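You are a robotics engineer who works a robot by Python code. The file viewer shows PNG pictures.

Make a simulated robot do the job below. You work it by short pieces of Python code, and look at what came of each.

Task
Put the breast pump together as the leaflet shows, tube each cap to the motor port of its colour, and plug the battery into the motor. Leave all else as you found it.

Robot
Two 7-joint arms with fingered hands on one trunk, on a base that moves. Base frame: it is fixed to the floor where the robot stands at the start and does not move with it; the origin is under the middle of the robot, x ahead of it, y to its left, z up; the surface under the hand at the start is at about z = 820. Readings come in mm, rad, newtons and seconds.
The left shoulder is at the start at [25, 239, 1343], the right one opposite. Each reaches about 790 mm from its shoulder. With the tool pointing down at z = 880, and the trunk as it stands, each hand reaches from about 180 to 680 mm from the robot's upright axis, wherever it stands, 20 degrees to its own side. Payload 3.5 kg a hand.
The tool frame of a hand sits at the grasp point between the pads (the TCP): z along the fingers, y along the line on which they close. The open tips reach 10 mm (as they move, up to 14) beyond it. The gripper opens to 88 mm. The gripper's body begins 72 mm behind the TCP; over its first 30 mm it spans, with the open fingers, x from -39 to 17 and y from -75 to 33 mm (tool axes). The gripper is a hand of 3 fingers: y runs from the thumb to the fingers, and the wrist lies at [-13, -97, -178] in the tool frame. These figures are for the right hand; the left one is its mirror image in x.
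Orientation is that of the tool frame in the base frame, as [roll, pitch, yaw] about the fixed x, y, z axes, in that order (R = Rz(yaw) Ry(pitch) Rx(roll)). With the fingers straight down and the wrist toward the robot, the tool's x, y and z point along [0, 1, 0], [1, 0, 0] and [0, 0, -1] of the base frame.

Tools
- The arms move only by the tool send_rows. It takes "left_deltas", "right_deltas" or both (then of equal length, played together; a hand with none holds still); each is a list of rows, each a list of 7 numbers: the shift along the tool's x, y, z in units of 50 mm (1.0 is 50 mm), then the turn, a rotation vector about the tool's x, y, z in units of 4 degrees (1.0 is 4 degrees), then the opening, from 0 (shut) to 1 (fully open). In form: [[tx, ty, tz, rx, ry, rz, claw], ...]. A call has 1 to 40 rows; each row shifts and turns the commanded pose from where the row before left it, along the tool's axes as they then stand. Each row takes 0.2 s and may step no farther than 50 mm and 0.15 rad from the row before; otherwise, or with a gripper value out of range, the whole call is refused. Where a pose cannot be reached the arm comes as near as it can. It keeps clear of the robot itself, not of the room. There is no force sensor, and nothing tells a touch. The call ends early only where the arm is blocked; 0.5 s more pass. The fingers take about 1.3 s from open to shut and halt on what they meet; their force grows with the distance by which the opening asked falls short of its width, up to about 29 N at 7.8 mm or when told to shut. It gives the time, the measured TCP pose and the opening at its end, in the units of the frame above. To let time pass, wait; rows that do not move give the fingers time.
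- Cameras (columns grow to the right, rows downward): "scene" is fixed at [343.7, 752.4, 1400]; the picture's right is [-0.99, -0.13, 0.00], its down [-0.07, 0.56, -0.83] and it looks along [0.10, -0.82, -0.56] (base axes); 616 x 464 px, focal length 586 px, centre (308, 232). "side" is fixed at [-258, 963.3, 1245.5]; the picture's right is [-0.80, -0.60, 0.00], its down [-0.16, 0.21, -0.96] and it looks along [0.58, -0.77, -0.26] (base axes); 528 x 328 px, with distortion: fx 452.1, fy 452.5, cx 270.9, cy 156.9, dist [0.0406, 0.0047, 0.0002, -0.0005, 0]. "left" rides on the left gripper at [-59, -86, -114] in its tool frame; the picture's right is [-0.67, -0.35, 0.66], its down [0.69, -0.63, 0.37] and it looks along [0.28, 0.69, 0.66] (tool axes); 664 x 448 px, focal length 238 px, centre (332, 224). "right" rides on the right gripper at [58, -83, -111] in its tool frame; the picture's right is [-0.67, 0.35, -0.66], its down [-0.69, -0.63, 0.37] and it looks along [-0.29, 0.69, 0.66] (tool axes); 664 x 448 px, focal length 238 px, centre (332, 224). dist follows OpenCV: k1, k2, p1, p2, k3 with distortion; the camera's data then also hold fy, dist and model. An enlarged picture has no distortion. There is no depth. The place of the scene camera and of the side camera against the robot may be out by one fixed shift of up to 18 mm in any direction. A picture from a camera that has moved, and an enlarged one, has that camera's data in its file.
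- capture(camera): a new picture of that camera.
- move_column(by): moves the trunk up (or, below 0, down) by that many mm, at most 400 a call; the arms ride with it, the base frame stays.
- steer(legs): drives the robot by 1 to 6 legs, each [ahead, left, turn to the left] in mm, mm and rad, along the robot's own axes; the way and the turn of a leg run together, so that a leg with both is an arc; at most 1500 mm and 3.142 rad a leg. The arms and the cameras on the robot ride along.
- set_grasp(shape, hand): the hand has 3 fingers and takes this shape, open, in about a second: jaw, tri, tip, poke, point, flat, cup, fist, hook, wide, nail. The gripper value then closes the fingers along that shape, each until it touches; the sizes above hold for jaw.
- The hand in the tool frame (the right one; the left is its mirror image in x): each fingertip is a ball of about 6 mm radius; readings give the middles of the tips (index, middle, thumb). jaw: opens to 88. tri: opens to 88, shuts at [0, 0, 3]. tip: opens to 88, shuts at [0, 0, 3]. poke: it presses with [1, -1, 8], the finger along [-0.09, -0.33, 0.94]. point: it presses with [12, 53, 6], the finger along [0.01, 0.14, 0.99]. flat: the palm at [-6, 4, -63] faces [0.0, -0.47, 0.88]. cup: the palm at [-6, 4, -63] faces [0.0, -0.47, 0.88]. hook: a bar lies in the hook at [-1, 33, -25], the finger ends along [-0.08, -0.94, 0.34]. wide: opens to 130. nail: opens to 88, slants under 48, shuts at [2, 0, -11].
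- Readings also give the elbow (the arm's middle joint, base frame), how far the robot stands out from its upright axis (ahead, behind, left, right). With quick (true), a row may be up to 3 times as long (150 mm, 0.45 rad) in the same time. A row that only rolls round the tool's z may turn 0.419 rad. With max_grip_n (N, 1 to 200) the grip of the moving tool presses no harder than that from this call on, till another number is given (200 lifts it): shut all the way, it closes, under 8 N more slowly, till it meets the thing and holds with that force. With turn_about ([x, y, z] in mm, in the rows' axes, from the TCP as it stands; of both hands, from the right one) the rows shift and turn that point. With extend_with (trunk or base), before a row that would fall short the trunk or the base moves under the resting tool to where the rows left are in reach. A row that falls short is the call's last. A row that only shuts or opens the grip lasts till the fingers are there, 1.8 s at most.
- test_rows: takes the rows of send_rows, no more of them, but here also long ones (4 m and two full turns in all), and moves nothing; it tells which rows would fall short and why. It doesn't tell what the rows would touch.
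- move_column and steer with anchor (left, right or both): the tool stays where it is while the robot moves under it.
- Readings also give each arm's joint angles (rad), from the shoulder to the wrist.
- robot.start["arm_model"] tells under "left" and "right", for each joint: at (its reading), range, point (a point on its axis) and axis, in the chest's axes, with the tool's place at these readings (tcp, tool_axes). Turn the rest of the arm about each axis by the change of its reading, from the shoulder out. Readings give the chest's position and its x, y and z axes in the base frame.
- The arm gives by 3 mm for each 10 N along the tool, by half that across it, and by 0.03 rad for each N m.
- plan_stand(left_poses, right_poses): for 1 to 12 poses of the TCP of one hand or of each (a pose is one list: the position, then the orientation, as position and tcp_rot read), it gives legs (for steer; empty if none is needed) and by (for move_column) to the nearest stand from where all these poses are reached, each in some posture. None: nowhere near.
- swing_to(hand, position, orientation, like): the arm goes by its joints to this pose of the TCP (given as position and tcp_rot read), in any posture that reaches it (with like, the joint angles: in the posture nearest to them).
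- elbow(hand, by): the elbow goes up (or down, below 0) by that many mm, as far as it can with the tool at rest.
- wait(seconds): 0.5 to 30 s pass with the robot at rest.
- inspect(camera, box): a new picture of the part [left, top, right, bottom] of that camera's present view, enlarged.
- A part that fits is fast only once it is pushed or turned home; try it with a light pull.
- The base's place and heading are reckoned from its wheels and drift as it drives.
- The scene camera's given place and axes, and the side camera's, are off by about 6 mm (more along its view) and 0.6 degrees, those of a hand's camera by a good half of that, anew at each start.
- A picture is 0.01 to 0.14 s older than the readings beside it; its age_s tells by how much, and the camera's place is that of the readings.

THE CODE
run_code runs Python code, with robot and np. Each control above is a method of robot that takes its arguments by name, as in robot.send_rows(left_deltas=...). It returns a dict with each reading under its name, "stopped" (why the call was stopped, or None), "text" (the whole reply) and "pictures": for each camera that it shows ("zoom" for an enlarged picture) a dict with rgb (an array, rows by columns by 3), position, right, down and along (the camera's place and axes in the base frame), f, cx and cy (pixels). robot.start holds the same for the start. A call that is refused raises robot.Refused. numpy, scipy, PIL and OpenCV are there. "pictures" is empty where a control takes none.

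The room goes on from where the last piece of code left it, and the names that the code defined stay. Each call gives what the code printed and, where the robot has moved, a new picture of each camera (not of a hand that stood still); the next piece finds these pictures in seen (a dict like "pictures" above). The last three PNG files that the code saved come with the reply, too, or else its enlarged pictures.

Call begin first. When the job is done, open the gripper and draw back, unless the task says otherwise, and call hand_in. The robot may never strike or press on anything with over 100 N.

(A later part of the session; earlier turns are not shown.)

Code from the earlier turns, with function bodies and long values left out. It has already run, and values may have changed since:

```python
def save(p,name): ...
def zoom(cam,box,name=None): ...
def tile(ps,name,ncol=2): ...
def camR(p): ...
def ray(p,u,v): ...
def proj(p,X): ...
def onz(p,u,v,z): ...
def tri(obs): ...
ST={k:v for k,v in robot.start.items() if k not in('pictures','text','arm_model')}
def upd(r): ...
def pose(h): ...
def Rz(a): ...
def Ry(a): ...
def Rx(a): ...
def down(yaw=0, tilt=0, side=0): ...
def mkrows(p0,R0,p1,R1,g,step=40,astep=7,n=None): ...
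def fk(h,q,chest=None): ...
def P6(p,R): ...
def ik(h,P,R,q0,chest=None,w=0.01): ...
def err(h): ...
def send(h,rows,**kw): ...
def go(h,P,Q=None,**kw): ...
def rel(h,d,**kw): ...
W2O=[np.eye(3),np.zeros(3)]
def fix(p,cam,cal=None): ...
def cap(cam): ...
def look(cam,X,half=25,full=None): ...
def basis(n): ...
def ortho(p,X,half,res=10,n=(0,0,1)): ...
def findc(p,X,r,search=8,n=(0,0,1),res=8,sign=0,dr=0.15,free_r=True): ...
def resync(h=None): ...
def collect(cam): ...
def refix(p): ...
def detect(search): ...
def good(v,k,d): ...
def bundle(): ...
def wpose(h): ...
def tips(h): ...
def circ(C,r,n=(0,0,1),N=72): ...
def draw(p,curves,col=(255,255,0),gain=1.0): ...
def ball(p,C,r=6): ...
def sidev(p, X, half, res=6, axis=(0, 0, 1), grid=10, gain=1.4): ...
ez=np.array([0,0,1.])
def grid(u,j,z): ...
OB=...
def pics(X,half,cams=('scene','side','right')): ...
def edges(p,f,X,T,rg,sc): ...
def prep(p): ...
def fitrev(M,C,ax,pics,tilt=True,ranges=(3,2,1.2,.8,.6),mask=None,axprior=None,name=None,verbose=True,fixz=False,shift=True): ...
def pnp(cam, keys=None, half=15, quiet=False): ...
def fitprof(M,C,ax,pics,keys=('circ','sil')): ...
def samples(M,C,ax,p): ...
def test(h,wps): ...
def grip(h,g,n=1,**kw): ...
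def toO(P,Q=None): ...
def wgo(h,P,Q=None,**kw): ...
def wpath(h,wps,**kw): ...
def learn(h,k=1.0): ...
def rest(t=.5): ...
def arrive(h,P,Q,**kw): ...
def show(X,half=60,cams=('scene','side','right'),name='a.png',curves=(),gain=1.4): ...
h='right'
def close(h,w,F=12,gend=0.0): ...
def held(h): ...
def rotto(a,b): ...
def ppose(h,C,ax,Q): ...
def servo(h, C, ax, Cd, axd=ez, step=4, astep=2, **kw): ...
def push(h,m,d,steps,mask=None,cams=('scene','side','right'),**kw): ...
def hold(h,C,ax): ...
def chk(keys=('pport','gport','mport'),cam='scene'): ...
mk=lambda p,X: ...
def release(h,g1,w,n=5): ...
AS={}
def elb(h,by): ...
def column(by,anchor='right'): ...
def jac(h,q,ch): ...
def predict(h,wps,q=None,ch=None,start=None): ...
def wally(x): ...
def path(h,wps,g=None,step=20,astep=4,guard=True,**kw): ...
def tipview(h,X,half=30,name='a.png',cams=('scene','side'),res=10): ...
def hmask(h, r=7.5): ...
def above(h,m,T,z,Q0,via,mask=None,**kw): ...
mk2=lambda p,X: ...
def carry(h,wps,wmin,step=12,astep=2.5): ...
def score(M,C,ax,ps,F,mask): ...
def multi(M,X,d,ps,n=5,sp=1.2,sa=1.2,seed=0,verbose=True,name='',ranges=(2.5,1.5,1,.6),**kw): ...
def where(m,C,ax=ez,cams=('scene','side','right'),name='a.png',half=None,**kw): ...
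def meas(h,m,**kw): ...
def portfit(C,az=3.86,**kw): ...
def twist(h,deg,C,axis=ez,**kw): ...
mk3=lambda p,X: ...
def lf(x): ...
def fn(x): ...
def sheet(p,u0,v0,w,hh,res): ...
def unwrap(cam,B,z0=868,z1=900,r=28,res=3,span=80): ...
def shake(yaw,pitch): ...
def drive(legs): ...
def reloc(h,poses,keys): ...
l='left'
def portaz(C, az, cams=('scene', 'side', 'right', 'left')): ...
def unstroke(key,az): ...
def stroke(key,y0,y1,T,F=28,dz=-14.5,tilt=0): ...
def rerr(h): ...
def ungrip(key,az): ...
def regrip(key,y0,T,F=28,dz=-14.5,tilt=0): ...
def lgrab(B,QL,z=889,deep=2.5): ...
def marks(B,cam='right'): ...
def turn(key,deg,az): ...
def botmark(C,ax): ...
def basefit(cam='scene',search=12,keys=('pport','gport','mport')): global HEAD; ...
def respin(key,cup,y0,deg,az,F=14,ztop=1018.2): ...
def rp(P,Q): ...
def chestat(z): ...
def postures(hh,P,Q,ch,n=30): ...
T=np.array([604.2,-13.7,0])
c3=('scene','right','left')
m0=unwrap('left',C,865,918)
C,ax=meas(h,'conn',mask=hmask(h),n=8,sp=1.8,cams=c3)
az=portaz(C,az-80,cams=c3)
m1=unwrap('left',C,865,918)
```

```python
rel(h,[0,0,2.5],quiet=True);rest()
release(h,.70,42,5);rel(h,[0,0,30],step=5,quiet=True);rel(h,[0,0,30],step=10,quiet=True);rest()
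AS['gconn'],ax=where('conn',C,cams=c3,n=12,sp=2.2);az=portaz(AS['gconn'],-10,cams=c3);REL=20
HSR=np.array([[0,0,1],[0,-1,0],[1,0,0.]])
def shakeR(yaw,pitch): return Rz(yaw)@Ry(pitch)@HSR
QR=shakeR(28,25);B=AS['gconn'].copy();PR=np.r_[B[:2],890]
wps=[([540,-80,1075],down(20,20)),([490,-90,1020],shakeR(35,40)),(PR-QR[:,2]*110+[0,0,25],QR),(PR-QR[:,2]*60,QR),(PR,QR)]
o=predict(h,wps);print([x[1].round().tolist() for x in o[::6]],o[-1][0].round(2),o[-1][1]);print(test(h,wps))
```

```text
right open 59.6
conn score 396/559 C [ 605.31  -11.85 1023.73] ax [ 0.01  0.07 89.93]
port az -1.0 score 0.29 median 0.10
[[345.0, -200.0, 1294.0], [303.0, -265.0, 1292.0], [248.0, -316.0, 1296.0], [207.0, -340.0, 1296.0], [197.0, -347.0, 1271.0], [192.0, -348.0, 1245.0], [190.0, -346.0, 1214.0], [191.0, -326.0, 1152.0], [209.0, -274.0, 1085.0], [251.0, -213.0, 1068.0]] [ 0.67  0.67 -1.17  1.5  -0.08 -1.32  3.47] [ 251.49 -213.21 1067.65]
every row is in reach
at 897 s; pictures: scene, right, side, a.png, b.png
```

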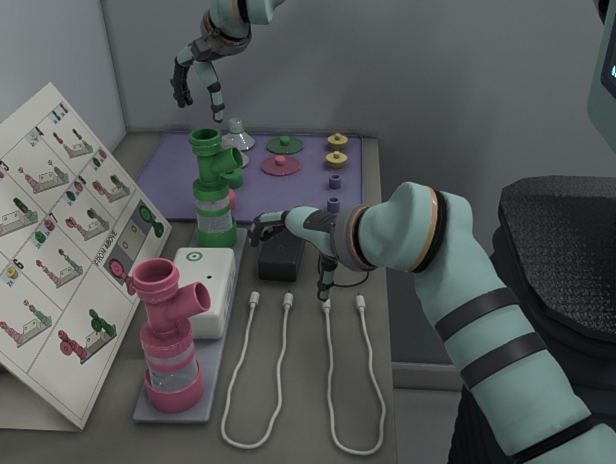

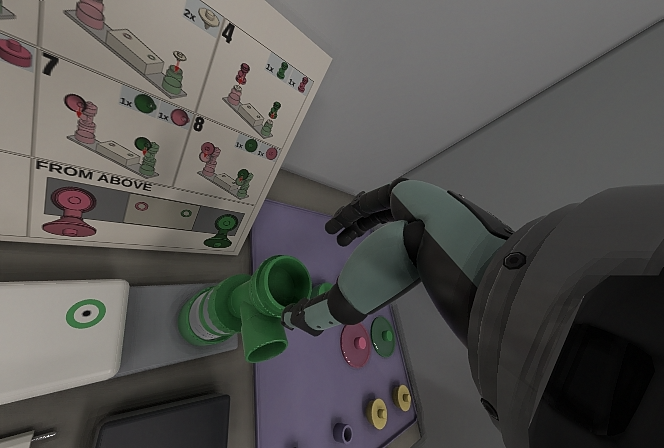

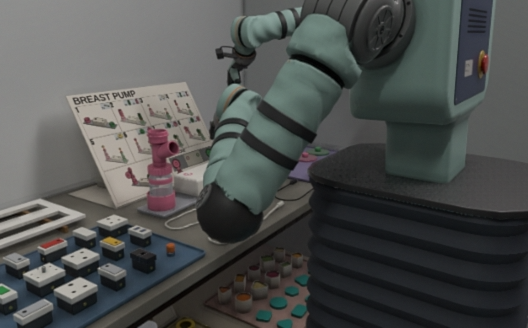

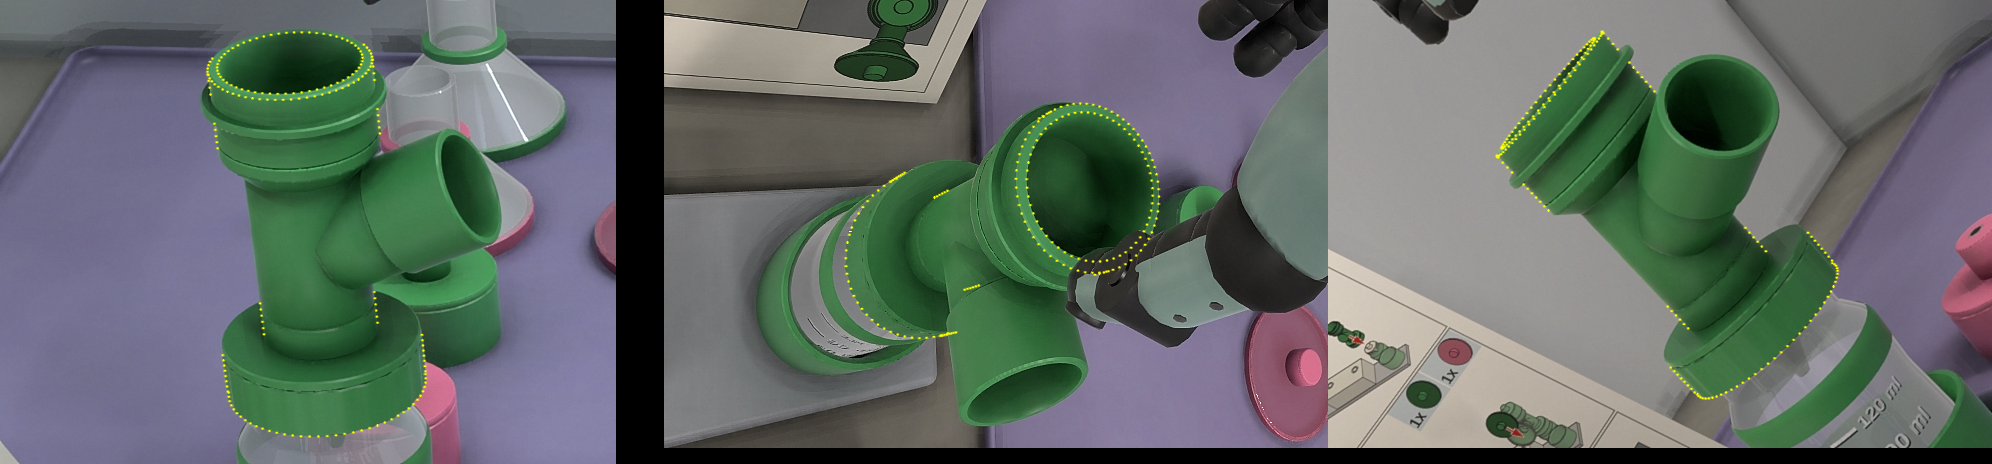

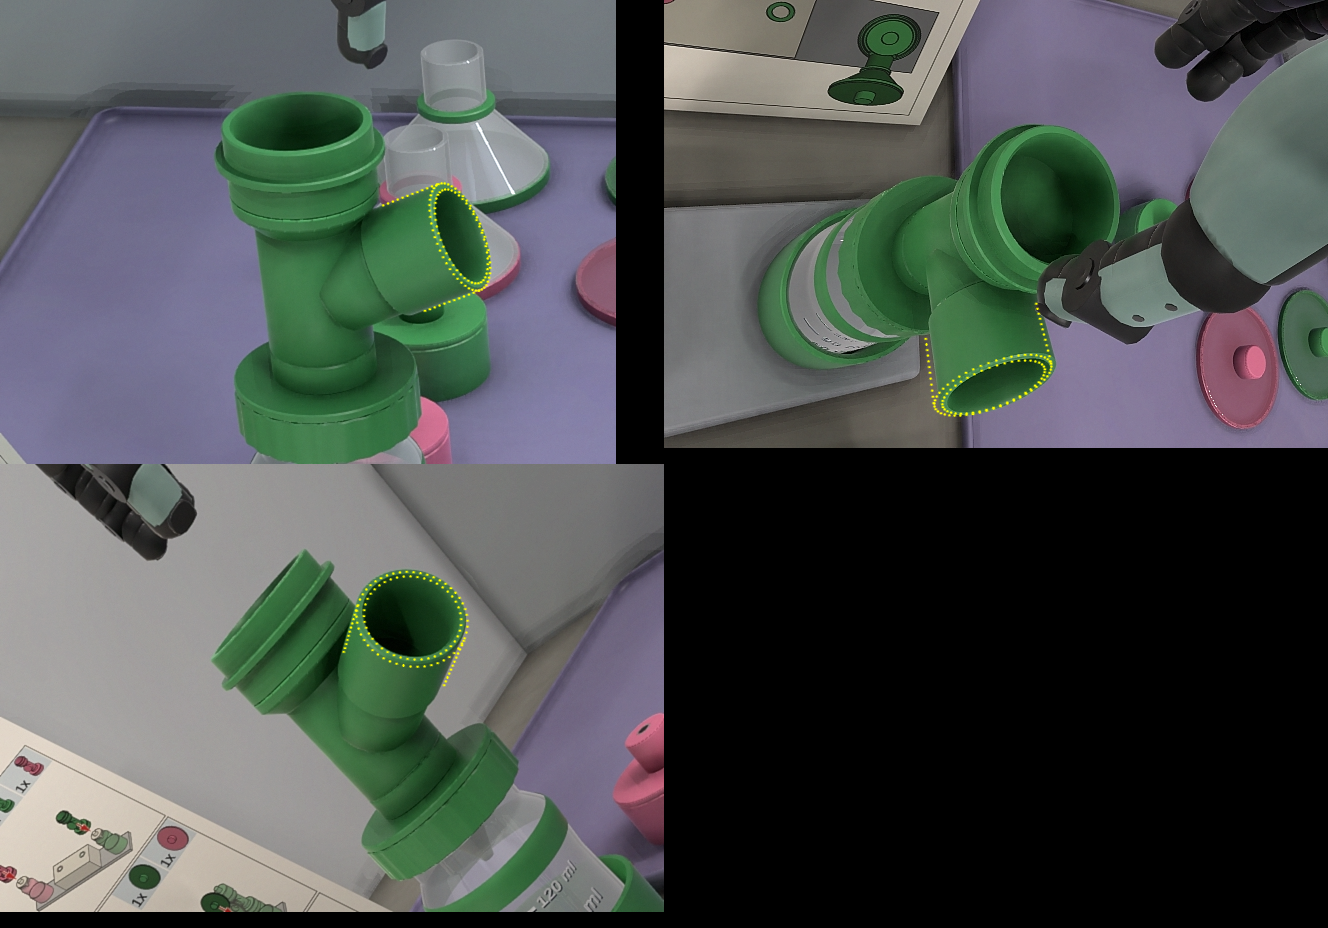

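```python
wpath(h,wps[:2],step=15,astep=4,g=1.0);elb(h,-200)
o=predict(h,wps[2:]);print([x[1].round().tolist() for x in o[::4]],o[-1][0].round(2),o[-1][1]);print(test(h,wps[2:]))
```

```text
right at [ 490.3  -92.  1019.8] err [-0.66 -1.88  0.71] [-0.03  0.01  0.31] w 87.1 elb [165.7, -340.2, 1153.0]
elbow [83.9, -87.6, 955.9] [0.045, 0.035, 0.117, 2.304, 0.375, -1.522, 1.655] (array([-0.16, -1.58,  2.01]), array([-0.12,  0.08,  0.33]))
[[72.0, -83.0, 956.0], [46.0, -49.0, 956.0], [71.0, -36.0, 958.0], [114.0, -15.0, 967.0]] [ 0.22 -0.21  0.14  1.47 -0.56 -0.5   1.92] [125.97  -9.45 970.9 ]
every row is in reach
at 907 s; pictures: scene, right, side
```

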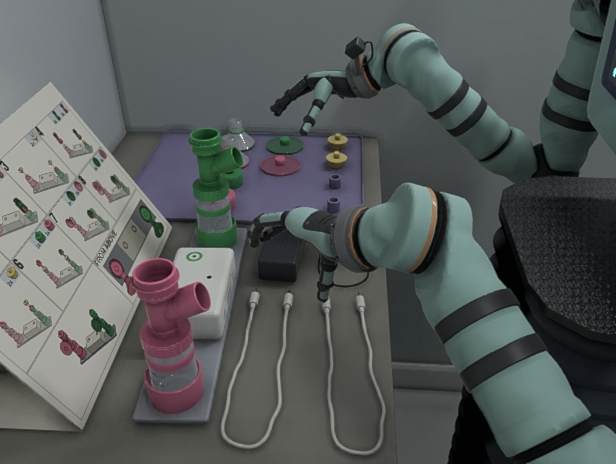

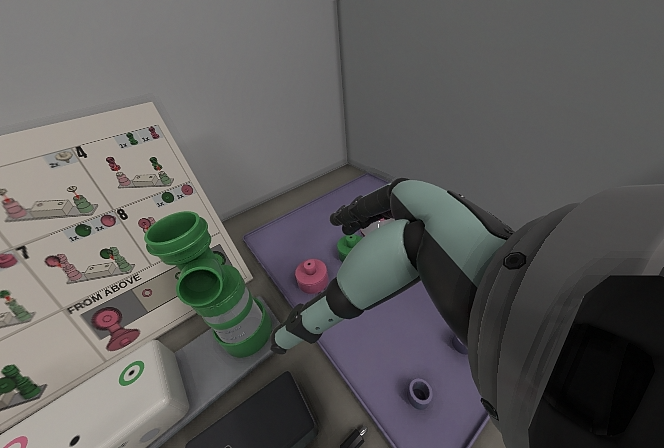

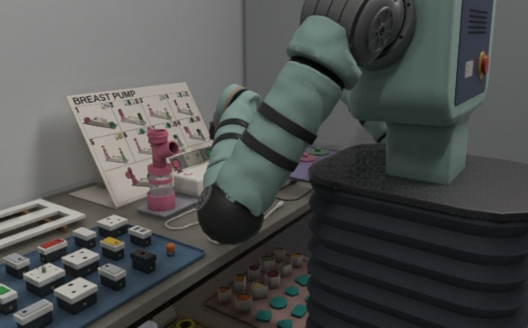

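```python
elb(h,25)
wpath(h,wps[2:3],step=12,astep=4)
PR=np.r_[B[:2],890]+QR[:,2]*2.5-QR[:,1]*1.0
arrive(h,PR-QR[:,2]*60,QR,step=8,g=1.0);wgo(h,PR-QR[:,2]*25,QR,step=6,quiet=True);arrive(h,PR,QR,step=4)
show(PR,70,('scene','right','left'),'a.png')
```

```text
elbow [90.3, -192.7, 979.5] [0.038, 0.414, -0.082, 2.302, 0.417, -1.545, 2.082] (array([ 0.14, -2.18,  1.11]), array([-0.14, -0.14,  0.15]))
right at [516.6 -59.5 961.1] err [-1.61 -0.75  0.52] [-0.32 -0.09  0.03] w 87.1 elb [60.8, -148.7, 960.1]
right arrived [559.4  -35.59 913.8 ] off [ 0.57 -0.16 -0.5 ] [-0.16 -0.25  0.44] elb [99.0, -131.6, 962.7]
right arrived [607.02 -11.94 888.8 ] off [ 0.18 -2.04 -0.14] [ 0.14 -0.03 -0.55] elb [143.8, -105.9, 971.7]
at 918 s; pictures: scene, right, side, a.png
```

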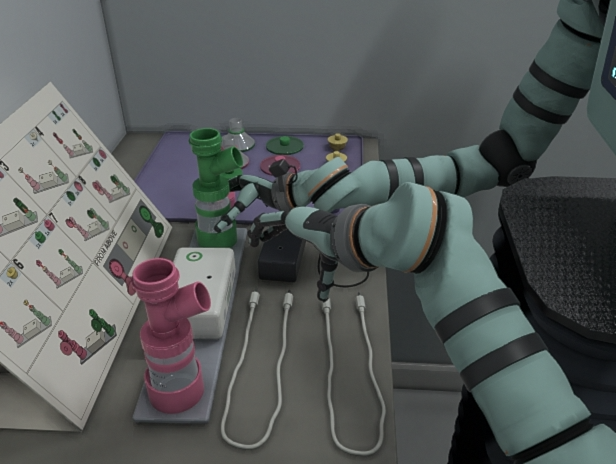

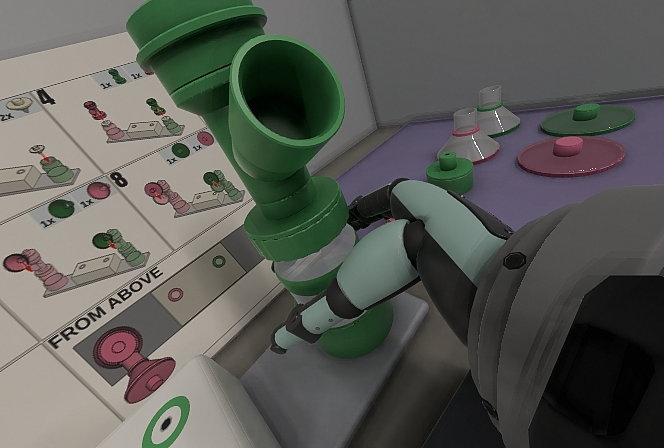

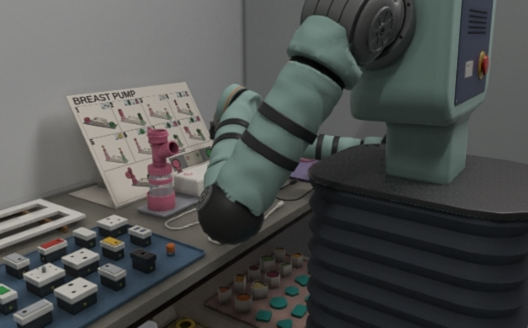

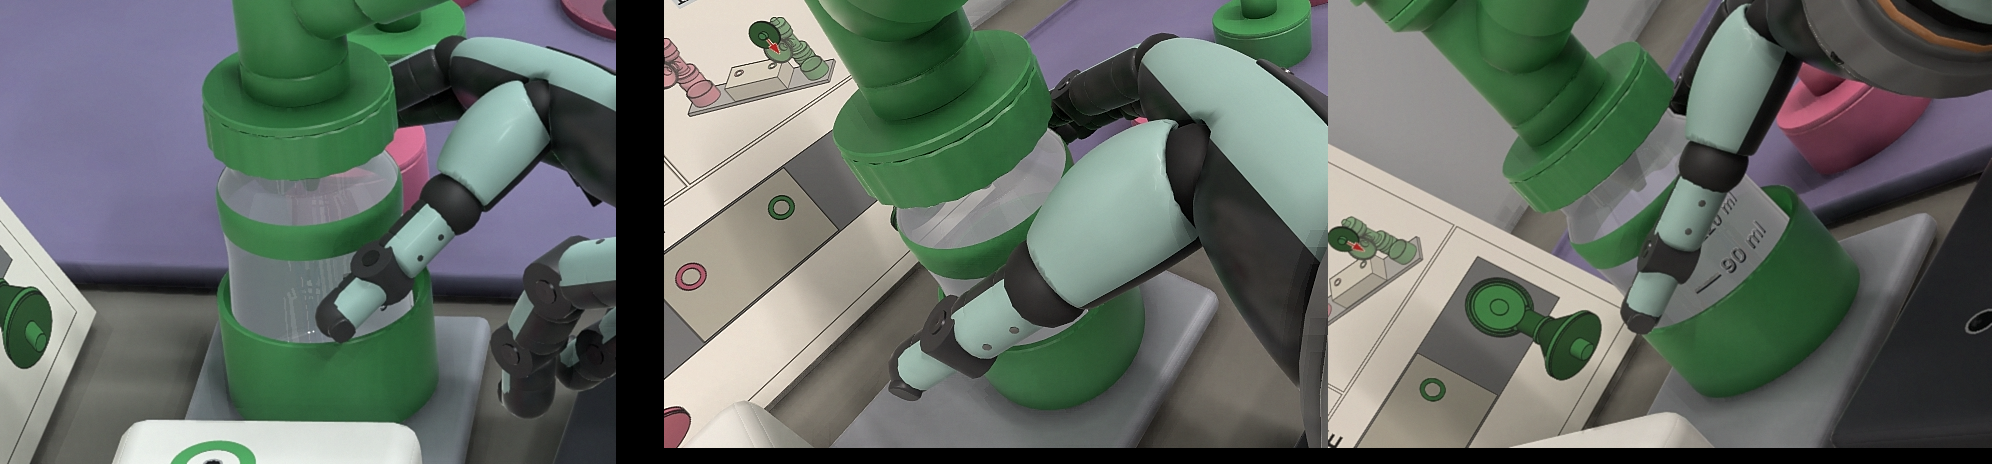

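```python
close(h,56,28);rest()
C,ax=where('conn',AS['gconn'],cams=c3,n=8,sp=2);AS['gconn']=C.copy();basefit()
wl=[([470,170,1060],down(-35,15)),([570,30,1090],down(-37,0))]
print(test(l,wl+[(C+[0,0,-15],down(-37,0)),(C+[0,0,-15],down(-85,0)),(C+[0,0,-15],down(15,0))]))
o=predict(l,wl+[(C+[0,0,-15],down(-37,0))]);print(o[-1][0].round(2),o[-1][1])
```

```text
right closed 45.3 [[4.0, 30.8, 4.2], [-9.9, 32.6, 3.2], [1.7, -27.3, 2.5]]
conn score 113/478 C [ 605.64  -15.59 1025.22] ax [ 1.26 -1.54 88.01]
lost pport
base turn 2.02 shift [-5.02  2.96] res 0.01 pcup [571.62 306.04 866.49] gcup [604.3  -12.08 866.81]
left hand would fall short: row 10, 11, 12, 13, 14, 15, 16, 20, 21, 22, 23, 24, 25, 26, 27, 28, 29 (row 10: the arm would meet the robot's body; short by 12.0 mm and 0.0 rad; no clear posture reaches the last pose from here; it does with the base 71.0 mm ahead and -71.0 to the left; with extend_with the robot looks for a place from which the rows are in reach)
[ 1.38 -0.2  -0.73  0.59  0.94 -1.16  0.59] [ 286.9   211.9  1242.45]
at 922 s; pictures: scene, right, side, a.png
```

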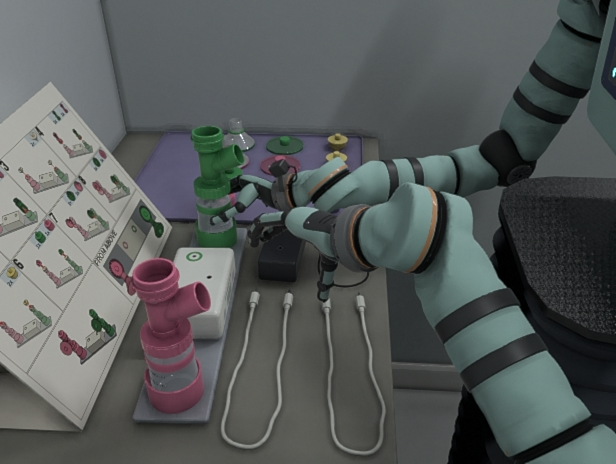

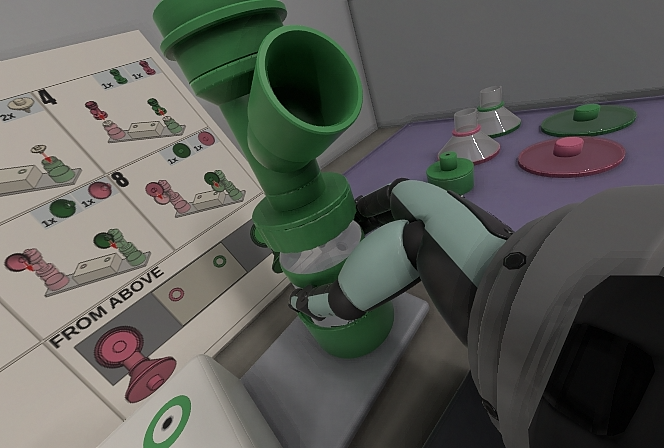

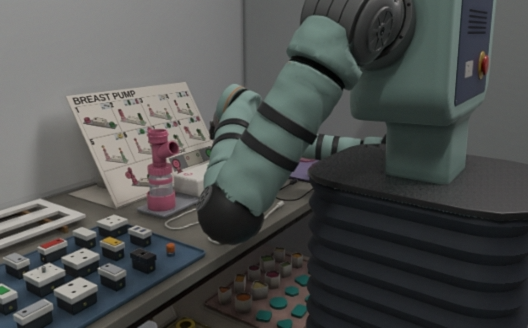

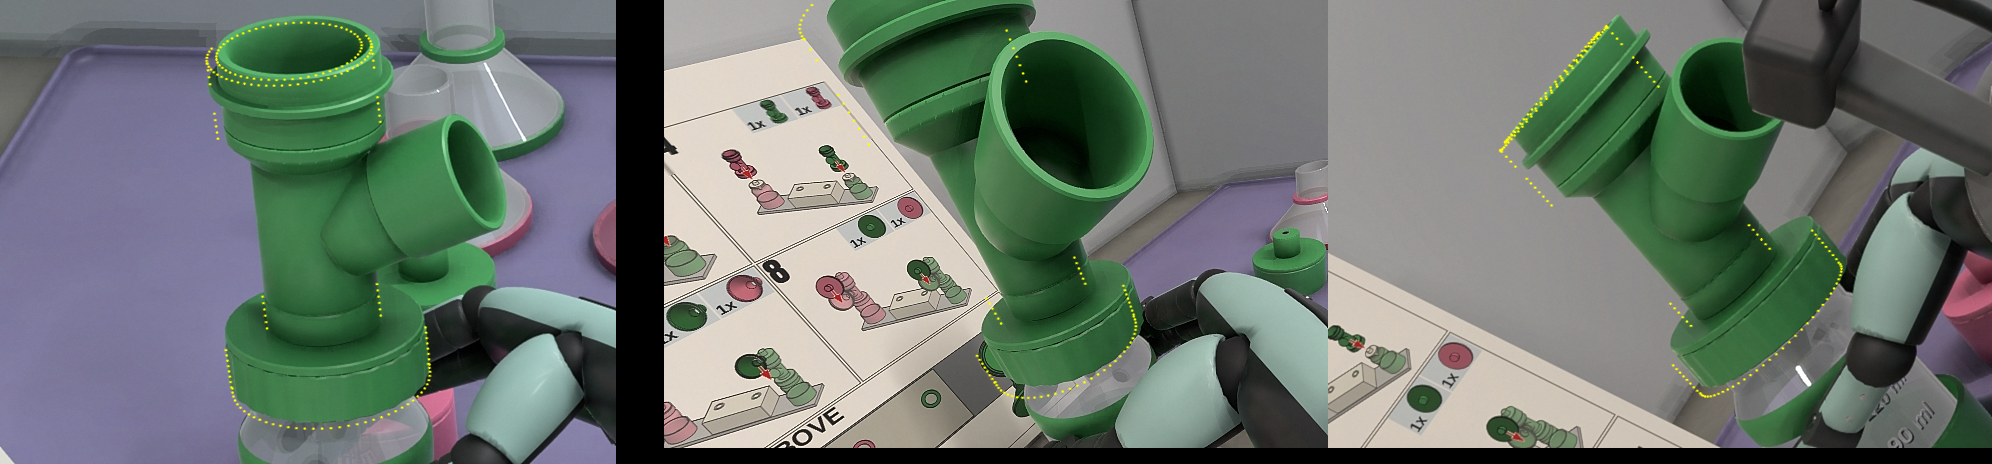

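```python
C,ax=where('conn',C+[-2,-4,0],cams=c3,n=16,sp=2.5,sa=2,ranges=(4,2.5,1.5,1,.6))
servo(h,C,ax,np.r_[OB['gcup'][:2],1023.5])
C,ax=where('conn',np.r_[OB['gcup'][:2],1023.8],cams=c3,n=12,sp=2.2,sa=1.5,ranges=(4,2.5,1.5,1,.6))
wpath(l,wl[:1],step=15);elb(l,250)
print(test(l,wl[1:]+[(C+[0,0,-15],down(-37,0)),(C+[0,0,-15],down(-85,0)),(C+[0,0,-15],down(15,0))]))
```

```text
conn score 294/478 C [ 604.9   -21.14 1024.15] ax [-0.2  -2.17 87.82]
conn score 298/478 C [ 603.5   -12.82 1023.62] ax [-0.06  0.08 89.9 ]
left at [ 469.7  169.7 1061.4] err [-0.48  0.21  1.4 ] [0.25 0.05 0.4 ] w 82.1 elb [249.3, 468.7, 1047.1]
elbow [323.7, 534.7, 1292.1] [1.55, 0.829, -1.548, 2.105, 0.859, -1.058, 1.682] (array([0.22, 1.51, 2.6 ]), array([0.23, 0.13, 0.11]))
left hand would fall short: row 7, 8, 9, 10, 11, 12, 13, 19, 20, 21, 22, 23, 24, 25, 26 (row 7: the arm is stretched; short by 9.0 mm and 0.0 rad; no clear posture reaches the last pose from here; it does with the base 71.0 mm ahead and -71.0 to the left; with extend_with the robot looks for a place from which the rows are in reach)
at 927 s; pictures: scene, right, left, side, a.png
```

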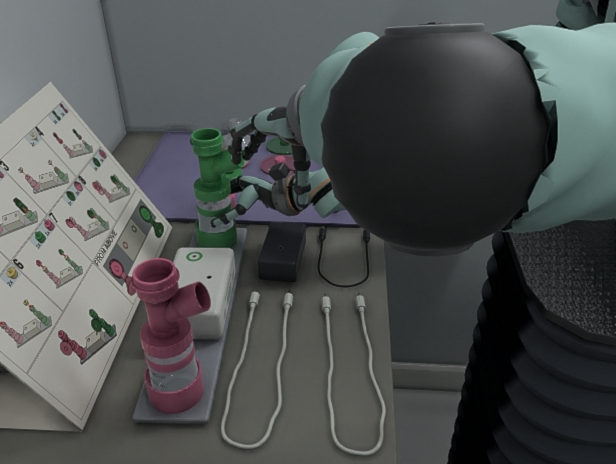

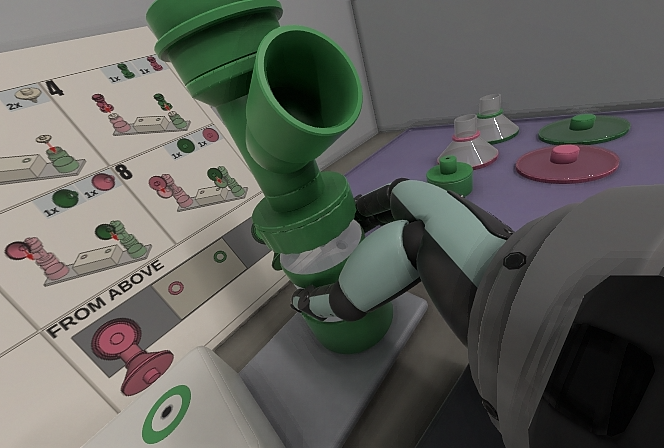

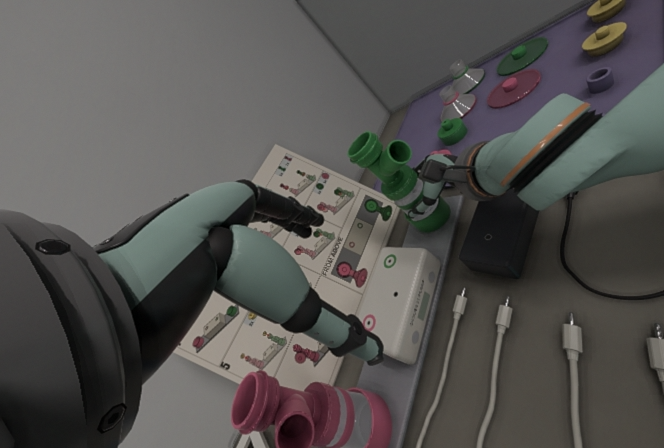

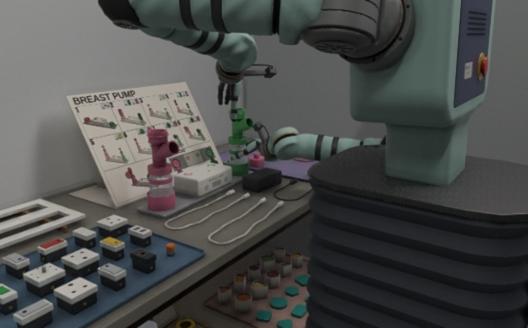

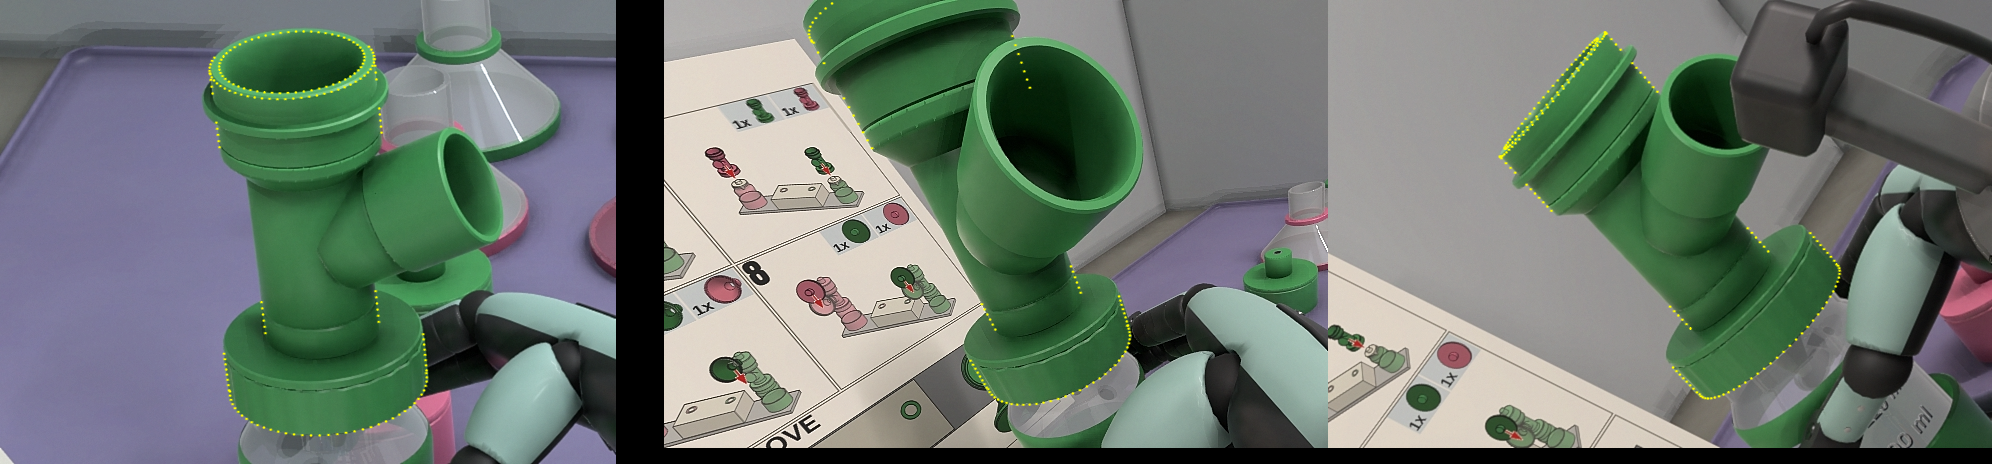

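```python
release(h,1.0,52,8);rel(h,-QR[:,2]*70+[0,0,10],step=6,quiet=True);rest()
wgo(l,[470,250,1070],down(-35,15),step=15);rest()
pnp.search=6;pnp.sig=6;pnp.sigr=.01
KEYS=['pport','gport','mport','bat','pcap','gcap','y1','y2']
pnp('left',KEYS);x0l=pnp.x.copy();pnp('right',KEYS);x0r=pnp.x.copy()
print(W2O)
```

```text
right open 79.9
left at [ 467.   249.8 1072.3] err [-3.09  0.31  2.3 ] [0.3  0.23 0.06] w 82.1 elb [276.3, 599.4, 1310.2]
pnp left ['pport', 'gport', 'mport', 'bat', 'pcap'] [ 0.06  0.42 -0.29] [ 0.   -0.    0.04] res 0.04
pnp right ['gport'] [-0.63  2.21  0.63] [ 0.03 -0.    0.03] res 0.0
[array([[ 1.,  0.,  0.],
       [-0.,  1., -0.],
       [-0.,  0.,  1.]]), array([-0.36,  1.02, -0.  ])]
at 943 s; pictures: scene, right, left, side, 3479_zoom.png, 3480_zoom.png, 3481_zoom.png
```

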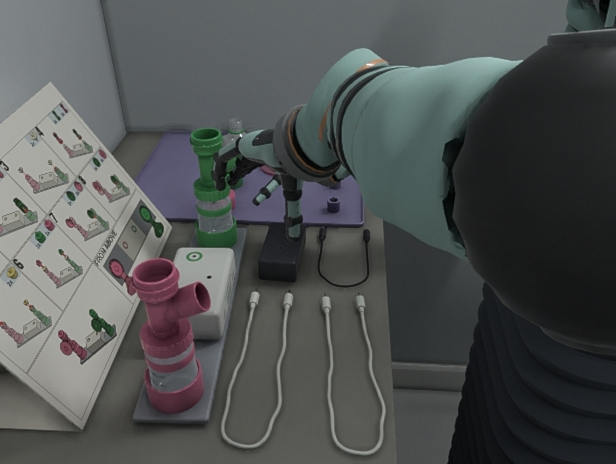

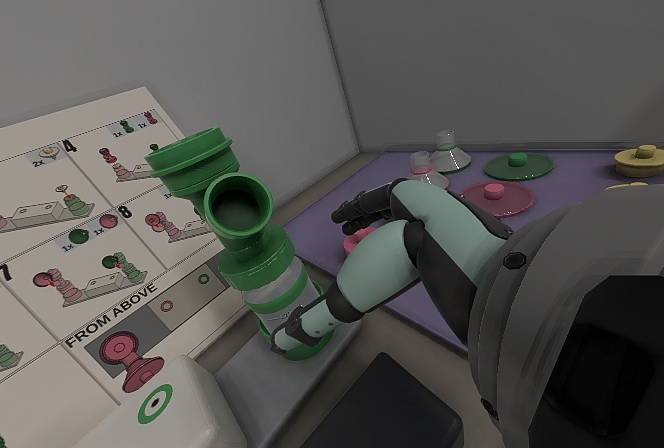

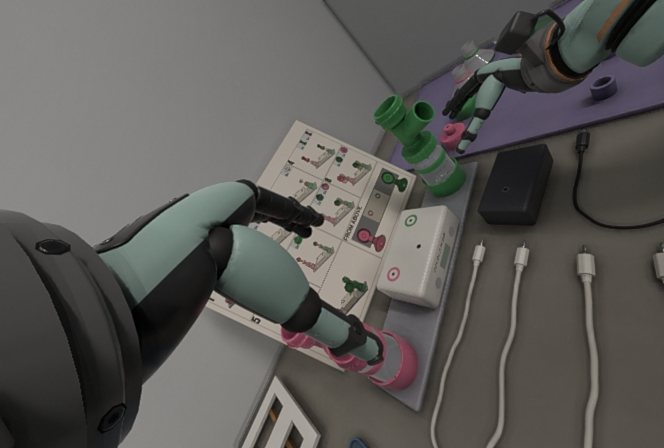

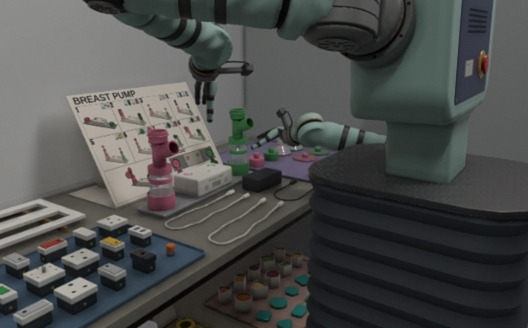

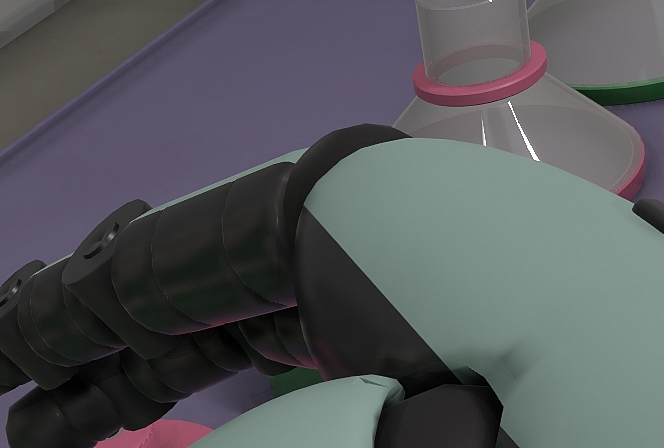

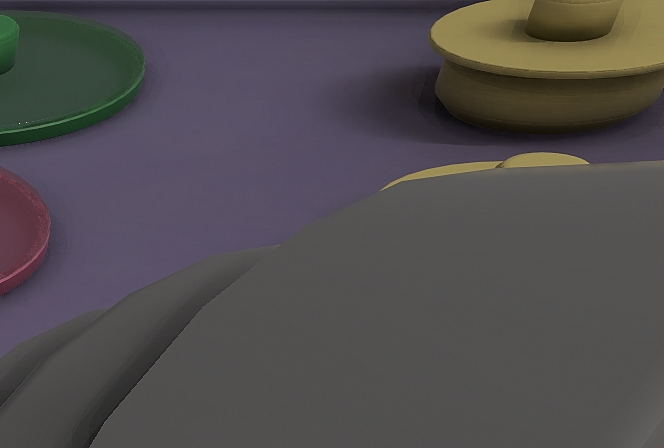

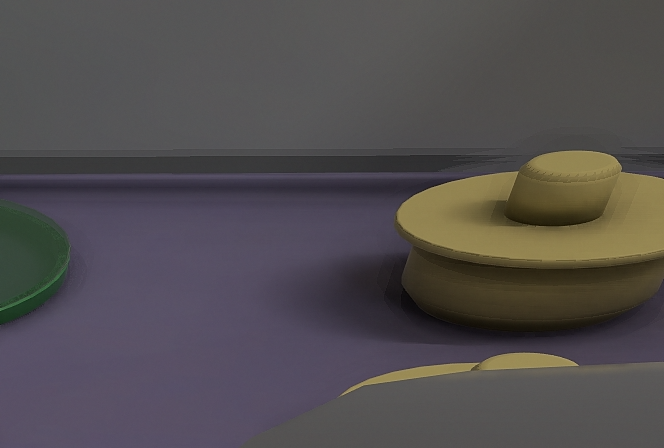

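```python
rel(h,[-20,0,20],step=10,quiet=True)
drive([[0,-115,0]])
def reloc1(hh,keys=KEYS,search=8):
    pnp.search=search;pnp.sig=8;pnp.sigr=.012;pnp(hh,keys);x=pnp.x;t=pnp.t;pnp.search=4;pnp.sig=.7;pnp.sigr=.0012
    D=Rz(np.degrees(x[5]));W2O[1]=(t+x[:3]*[1,1,0]+D@(W2O[1]-t))*[1,1,0];W2O[0]=D@W2O[0];print('W2O',np.degrees(np.arctan2(W2O[0][1,0],W2O[0][0,0])),W2O[1])
reloc1(l)
C=np.r_[OB['gcup'][:2],1023.7]
print(test(l,wl[1:]+[(C+[0,0,-15],down(-37,0)),(C+[0,0,-15],down(-85,0)),(C+[0,0,-15],down(15,0))]))
```

```text
base [21.4, 43.8, 0.046] None
pnp left ['gport', 'mport', 'bat', 'pcap', 'gcap'] [-0.02 -0.64  0.04] [ 0.02 -0.12  0.  ] res 0.08
W2O -0.059520793542963406 [-0.38  0.35  0.  ]
every row is in reach
at 949 s; pictures: scene, right, left, side, 3493_zoom.png, 3494_zoom.png, 3495_zoom.png
```

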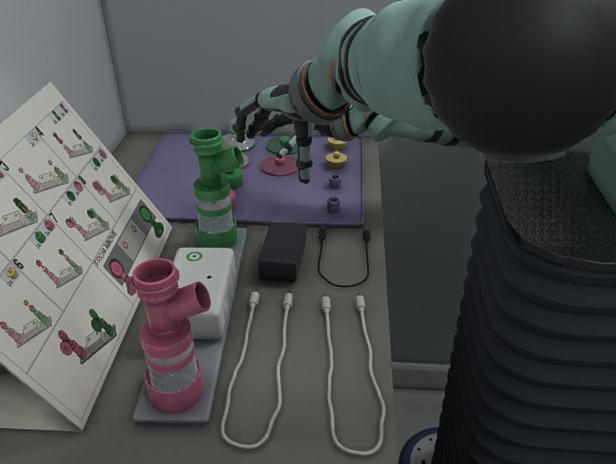

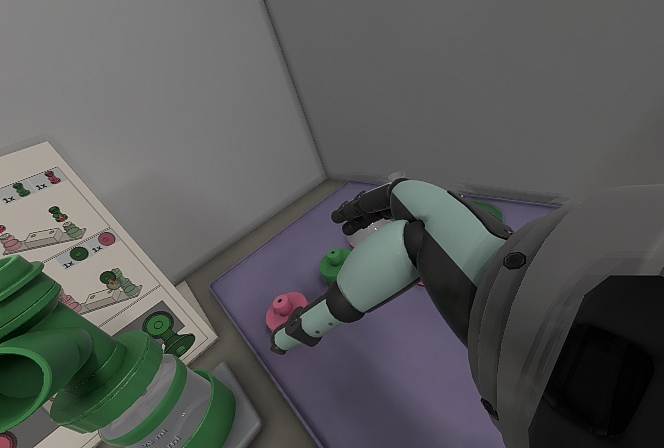

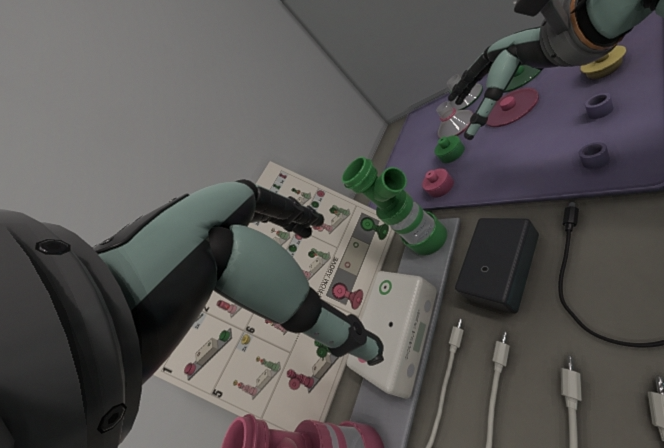

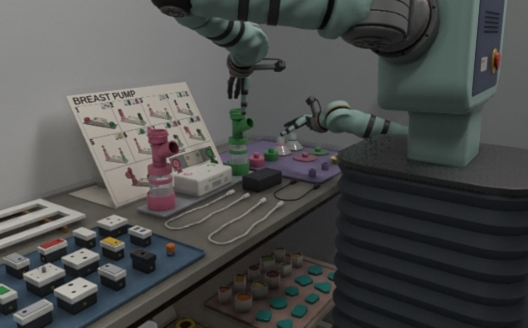

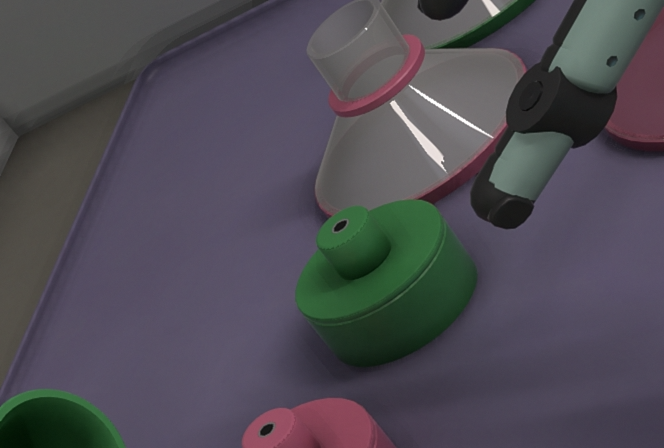

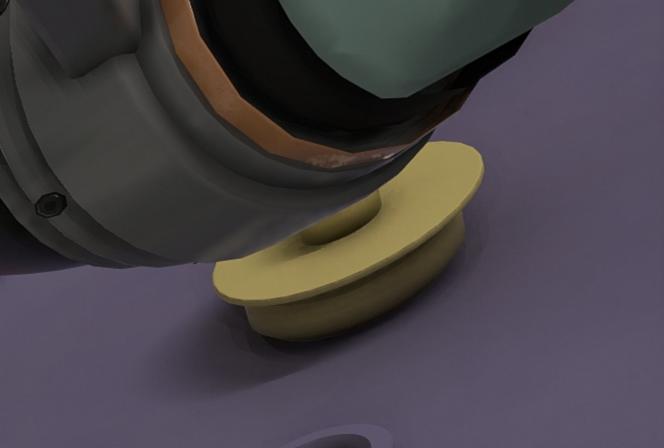

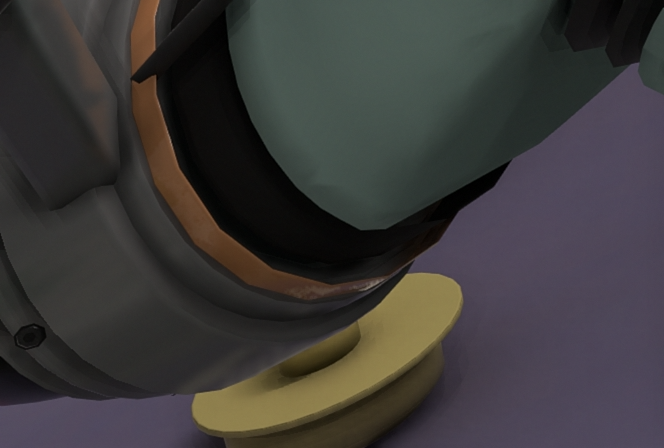

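```python
C,ax=where('conn',C,cams=('scene','side','left'),n=10,sp=2);AS['gconn']=C.copy();B=C-ax*134
QR=shakeR(38,25);PR=np.r_[B[:2],890]+QR[:,2]*2.5-QR[:,1]*1.0
wps=[([505,-130,960],QR),(PR-QR[:,2]*100+[0,0,10],QR),(PR-QR[:,2]*60,QR),(PR,QR)]
print(test(h,wps));o=predict(h,wps);print(o[-1][0].round(2),o[-1][1])
wpath(h,wps[:2],step=12,astep=3,g=1.0)
arrive(h,PR-QR[:,2]*60,QR,step=8);wgo(h,PR-QR[:,2]*25,QR,step=6,quiet=True);arrive(h,PR,QR,step=4)
close(h,56,28);rest()
c4=('scene','side','right','left')
C,ax=where('conn',C,cams=c4,n=16,sp=3,sa=2,ranges=(4,2.5,1.5,1,.6))
```

```text
conn score 343/547 C [ 603.91  -12.69 1023.77] ax [-0.06  0.07 89.91]
every row is in reach
[ 0.31  0.03 -0.41  1.38 -0.61 -0.77  2.54] [ 165.26 -178.65  973.23]
right at [534.2 -67.9 940.9] err [-0.05 -1.63 -0.31] [-0.17  0.12 -0.15] w 79.9 elb [95.6, -236.8, 958.7]
right arrived [564.48 -43.93 915.8 ] off [2.11 0.22 1.5 ] [ 0.25 -0.14 -0.12] elb [129.8, -228.7, 964.1]
right arrived [603.91  -8.58 890.5 ] off [-1.31  2.1   1.56] [-0.4  -0.06 -0.14] elb [169.9, -191.0, 975.7]
right closed 42.1 [[4.9, 28.7, 3.4], [-8.9, 31.1, 3.2], [1.1, -27.8, 3.0]]
conn score 391/662 C [ 599.41  -18.29 1024.49] ax [-1.41 -1.62 87.85]
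at 970 s; pictures: scene, right, side, a.png
```

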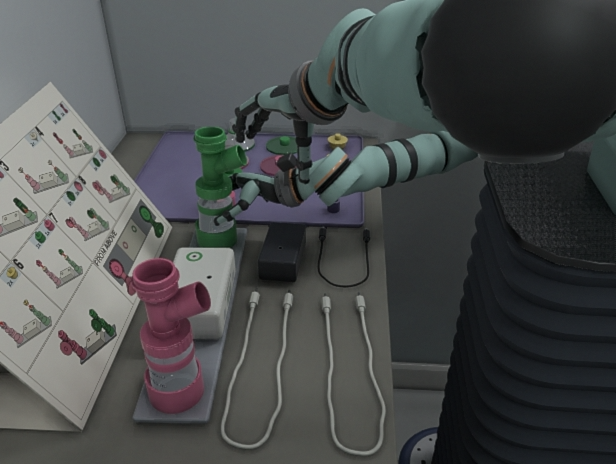

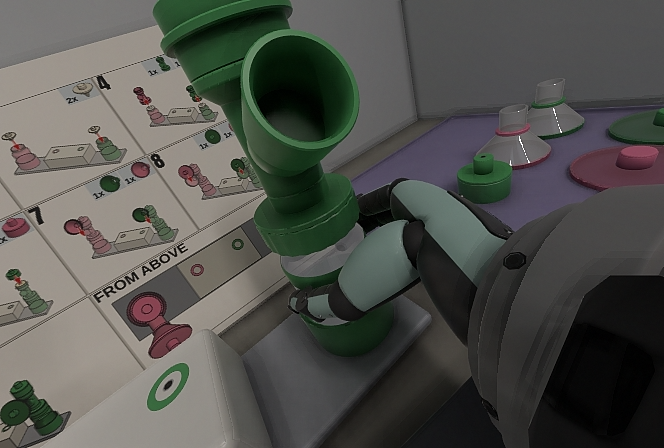

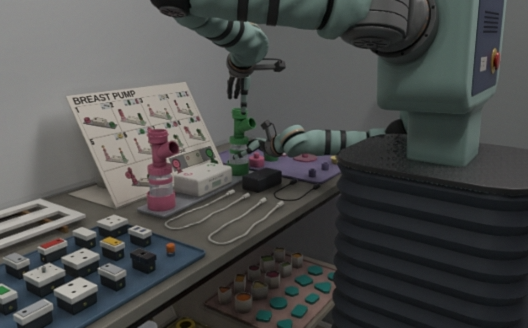

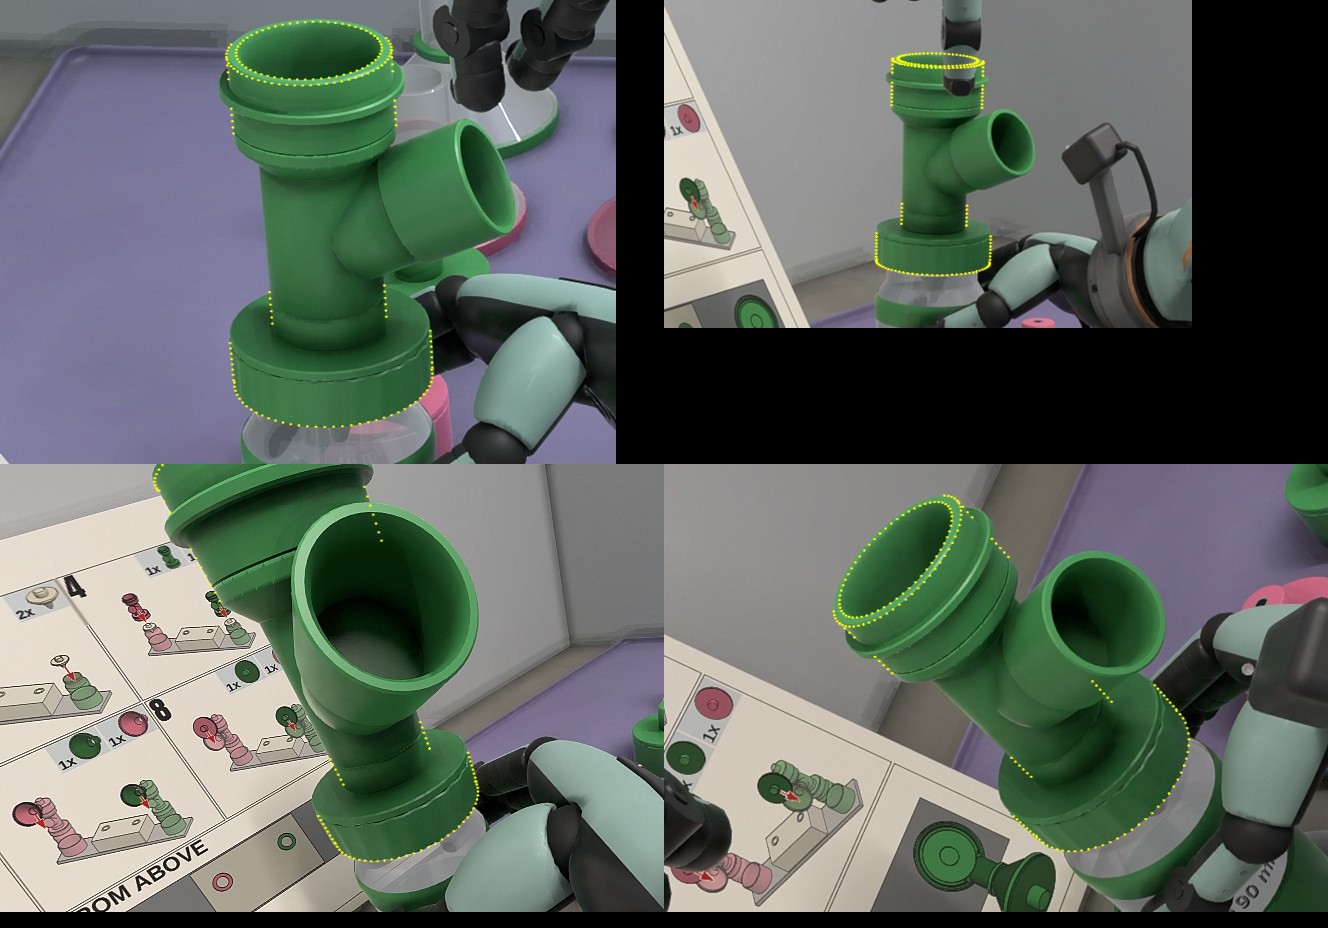

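```python
Tg=np.r_[OB['gcup'][:2],1023.5]
servo(h,C,ax,Tg);learn(h)
C,ax=where('conn',Tg,cams=c4,n=12,sp=2,sa=1.5,ranges=(4,2.5,1.5,1,.6));AS['gconn']=C.copy()
other={'left':'right','right':'left'};SX={'right':1,'left':-1}
def regrip2(a,key,y0,T,F=28,dz=-14.5):
    C=AS[key].copy();Q=down(y0,0);Pg=C+[0,0,dz]+Q[:,0]*1.3*SX[a]-Q[:,1]*1.0
    arrive(a,Pg+[0,0,26],Q,step=10,astep=5,g=.70);wgo(a,Pg,Q,step=5,quiet=True);rest()
    close(a,45,F);rest();hold(a,C,ez)
    C,ax=meas(a,'conn',mask=hmask(a),n=12,sp=2.2,sa=1.5,ranges=(4,2.5,1.5,1,.6),cams=c4)
    servo(a,C,ax,[T[0],T[1],C[2]-1]);C[:2]=T[:2];AS[key]=C
def turn2(a,key,deg,az):
    rel(a,[0,0,-abs(deg)/90],quiet=True);twist(a,deg,AS[key],astep=2.5)
    C,ax=where('conn',AS[key],mask=hmask(a),n=6,sp=1.8,cams=c4);print('  turn err',rerr(a),'other',rerr(other[a]),'w',ST['right_width'],ST['left_width']);return portaz(C,az+deg-10)
def ungrip2(a,key,az):
    release(a,.70,42,5);rel(a,[0,0,28],step=5,quiet=True);rest()
    AS[key],ax=where('conn',AS[key]-[0,0,.5],cams=c4,n=12,sp=2.2,sa=1.5,ranges=(4,2.5,1.5,1,.6));return portaz(AS[key],az-10)
wpath(l,[([560,40,1085],down(-37,0))],step=15,g=.7)
az=portaz(C,-10);regrip2(l,'gconn',az-37,Tg)
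az0=az;az=turn2(l,'gconn',-50,az)
```

```text
conn score 391/662 C [ 603.08  -12.3  1023.8 ] ax [-0.06  0.11 89.87]
left at [ 559.8   40.4 1085.6] err [-0.54  0.17  0.6 ] [-0.23 -0.01 -0.29] w 63.3 elb [346.2, 347.0, 1341.4]
port az 3.0 score 0.36 median 0.12
left arrived [ 602.21  -13.17 1035.5 ] off [ 0.68 -0.36  0.2 ] [-0.2   0.32  0.09] elb [358.6, 274.7, 1292.4]
left closed 33.4 [[-4.7, 24.5, 3.5], [9.2, 24.2, 2.8], [0.3, -23.5, 1.1]]
conn score 225/500 C [ 604.23  -12.57 1024.7 ] ax [ 0.38 -0.07 89.61]
conn score 291/498 C [ 605.71  -12.98 1023.65] ax [ 0.8   0.03 89.2 ]
  turn err [-0.28  0.29  0.24] other [0.16 0.05 0.02] w 41.0 33.7
port az -47.0 score 0.23 median 0.11
at 990 s; pictures: scene, left, side, a.png, b.png
```

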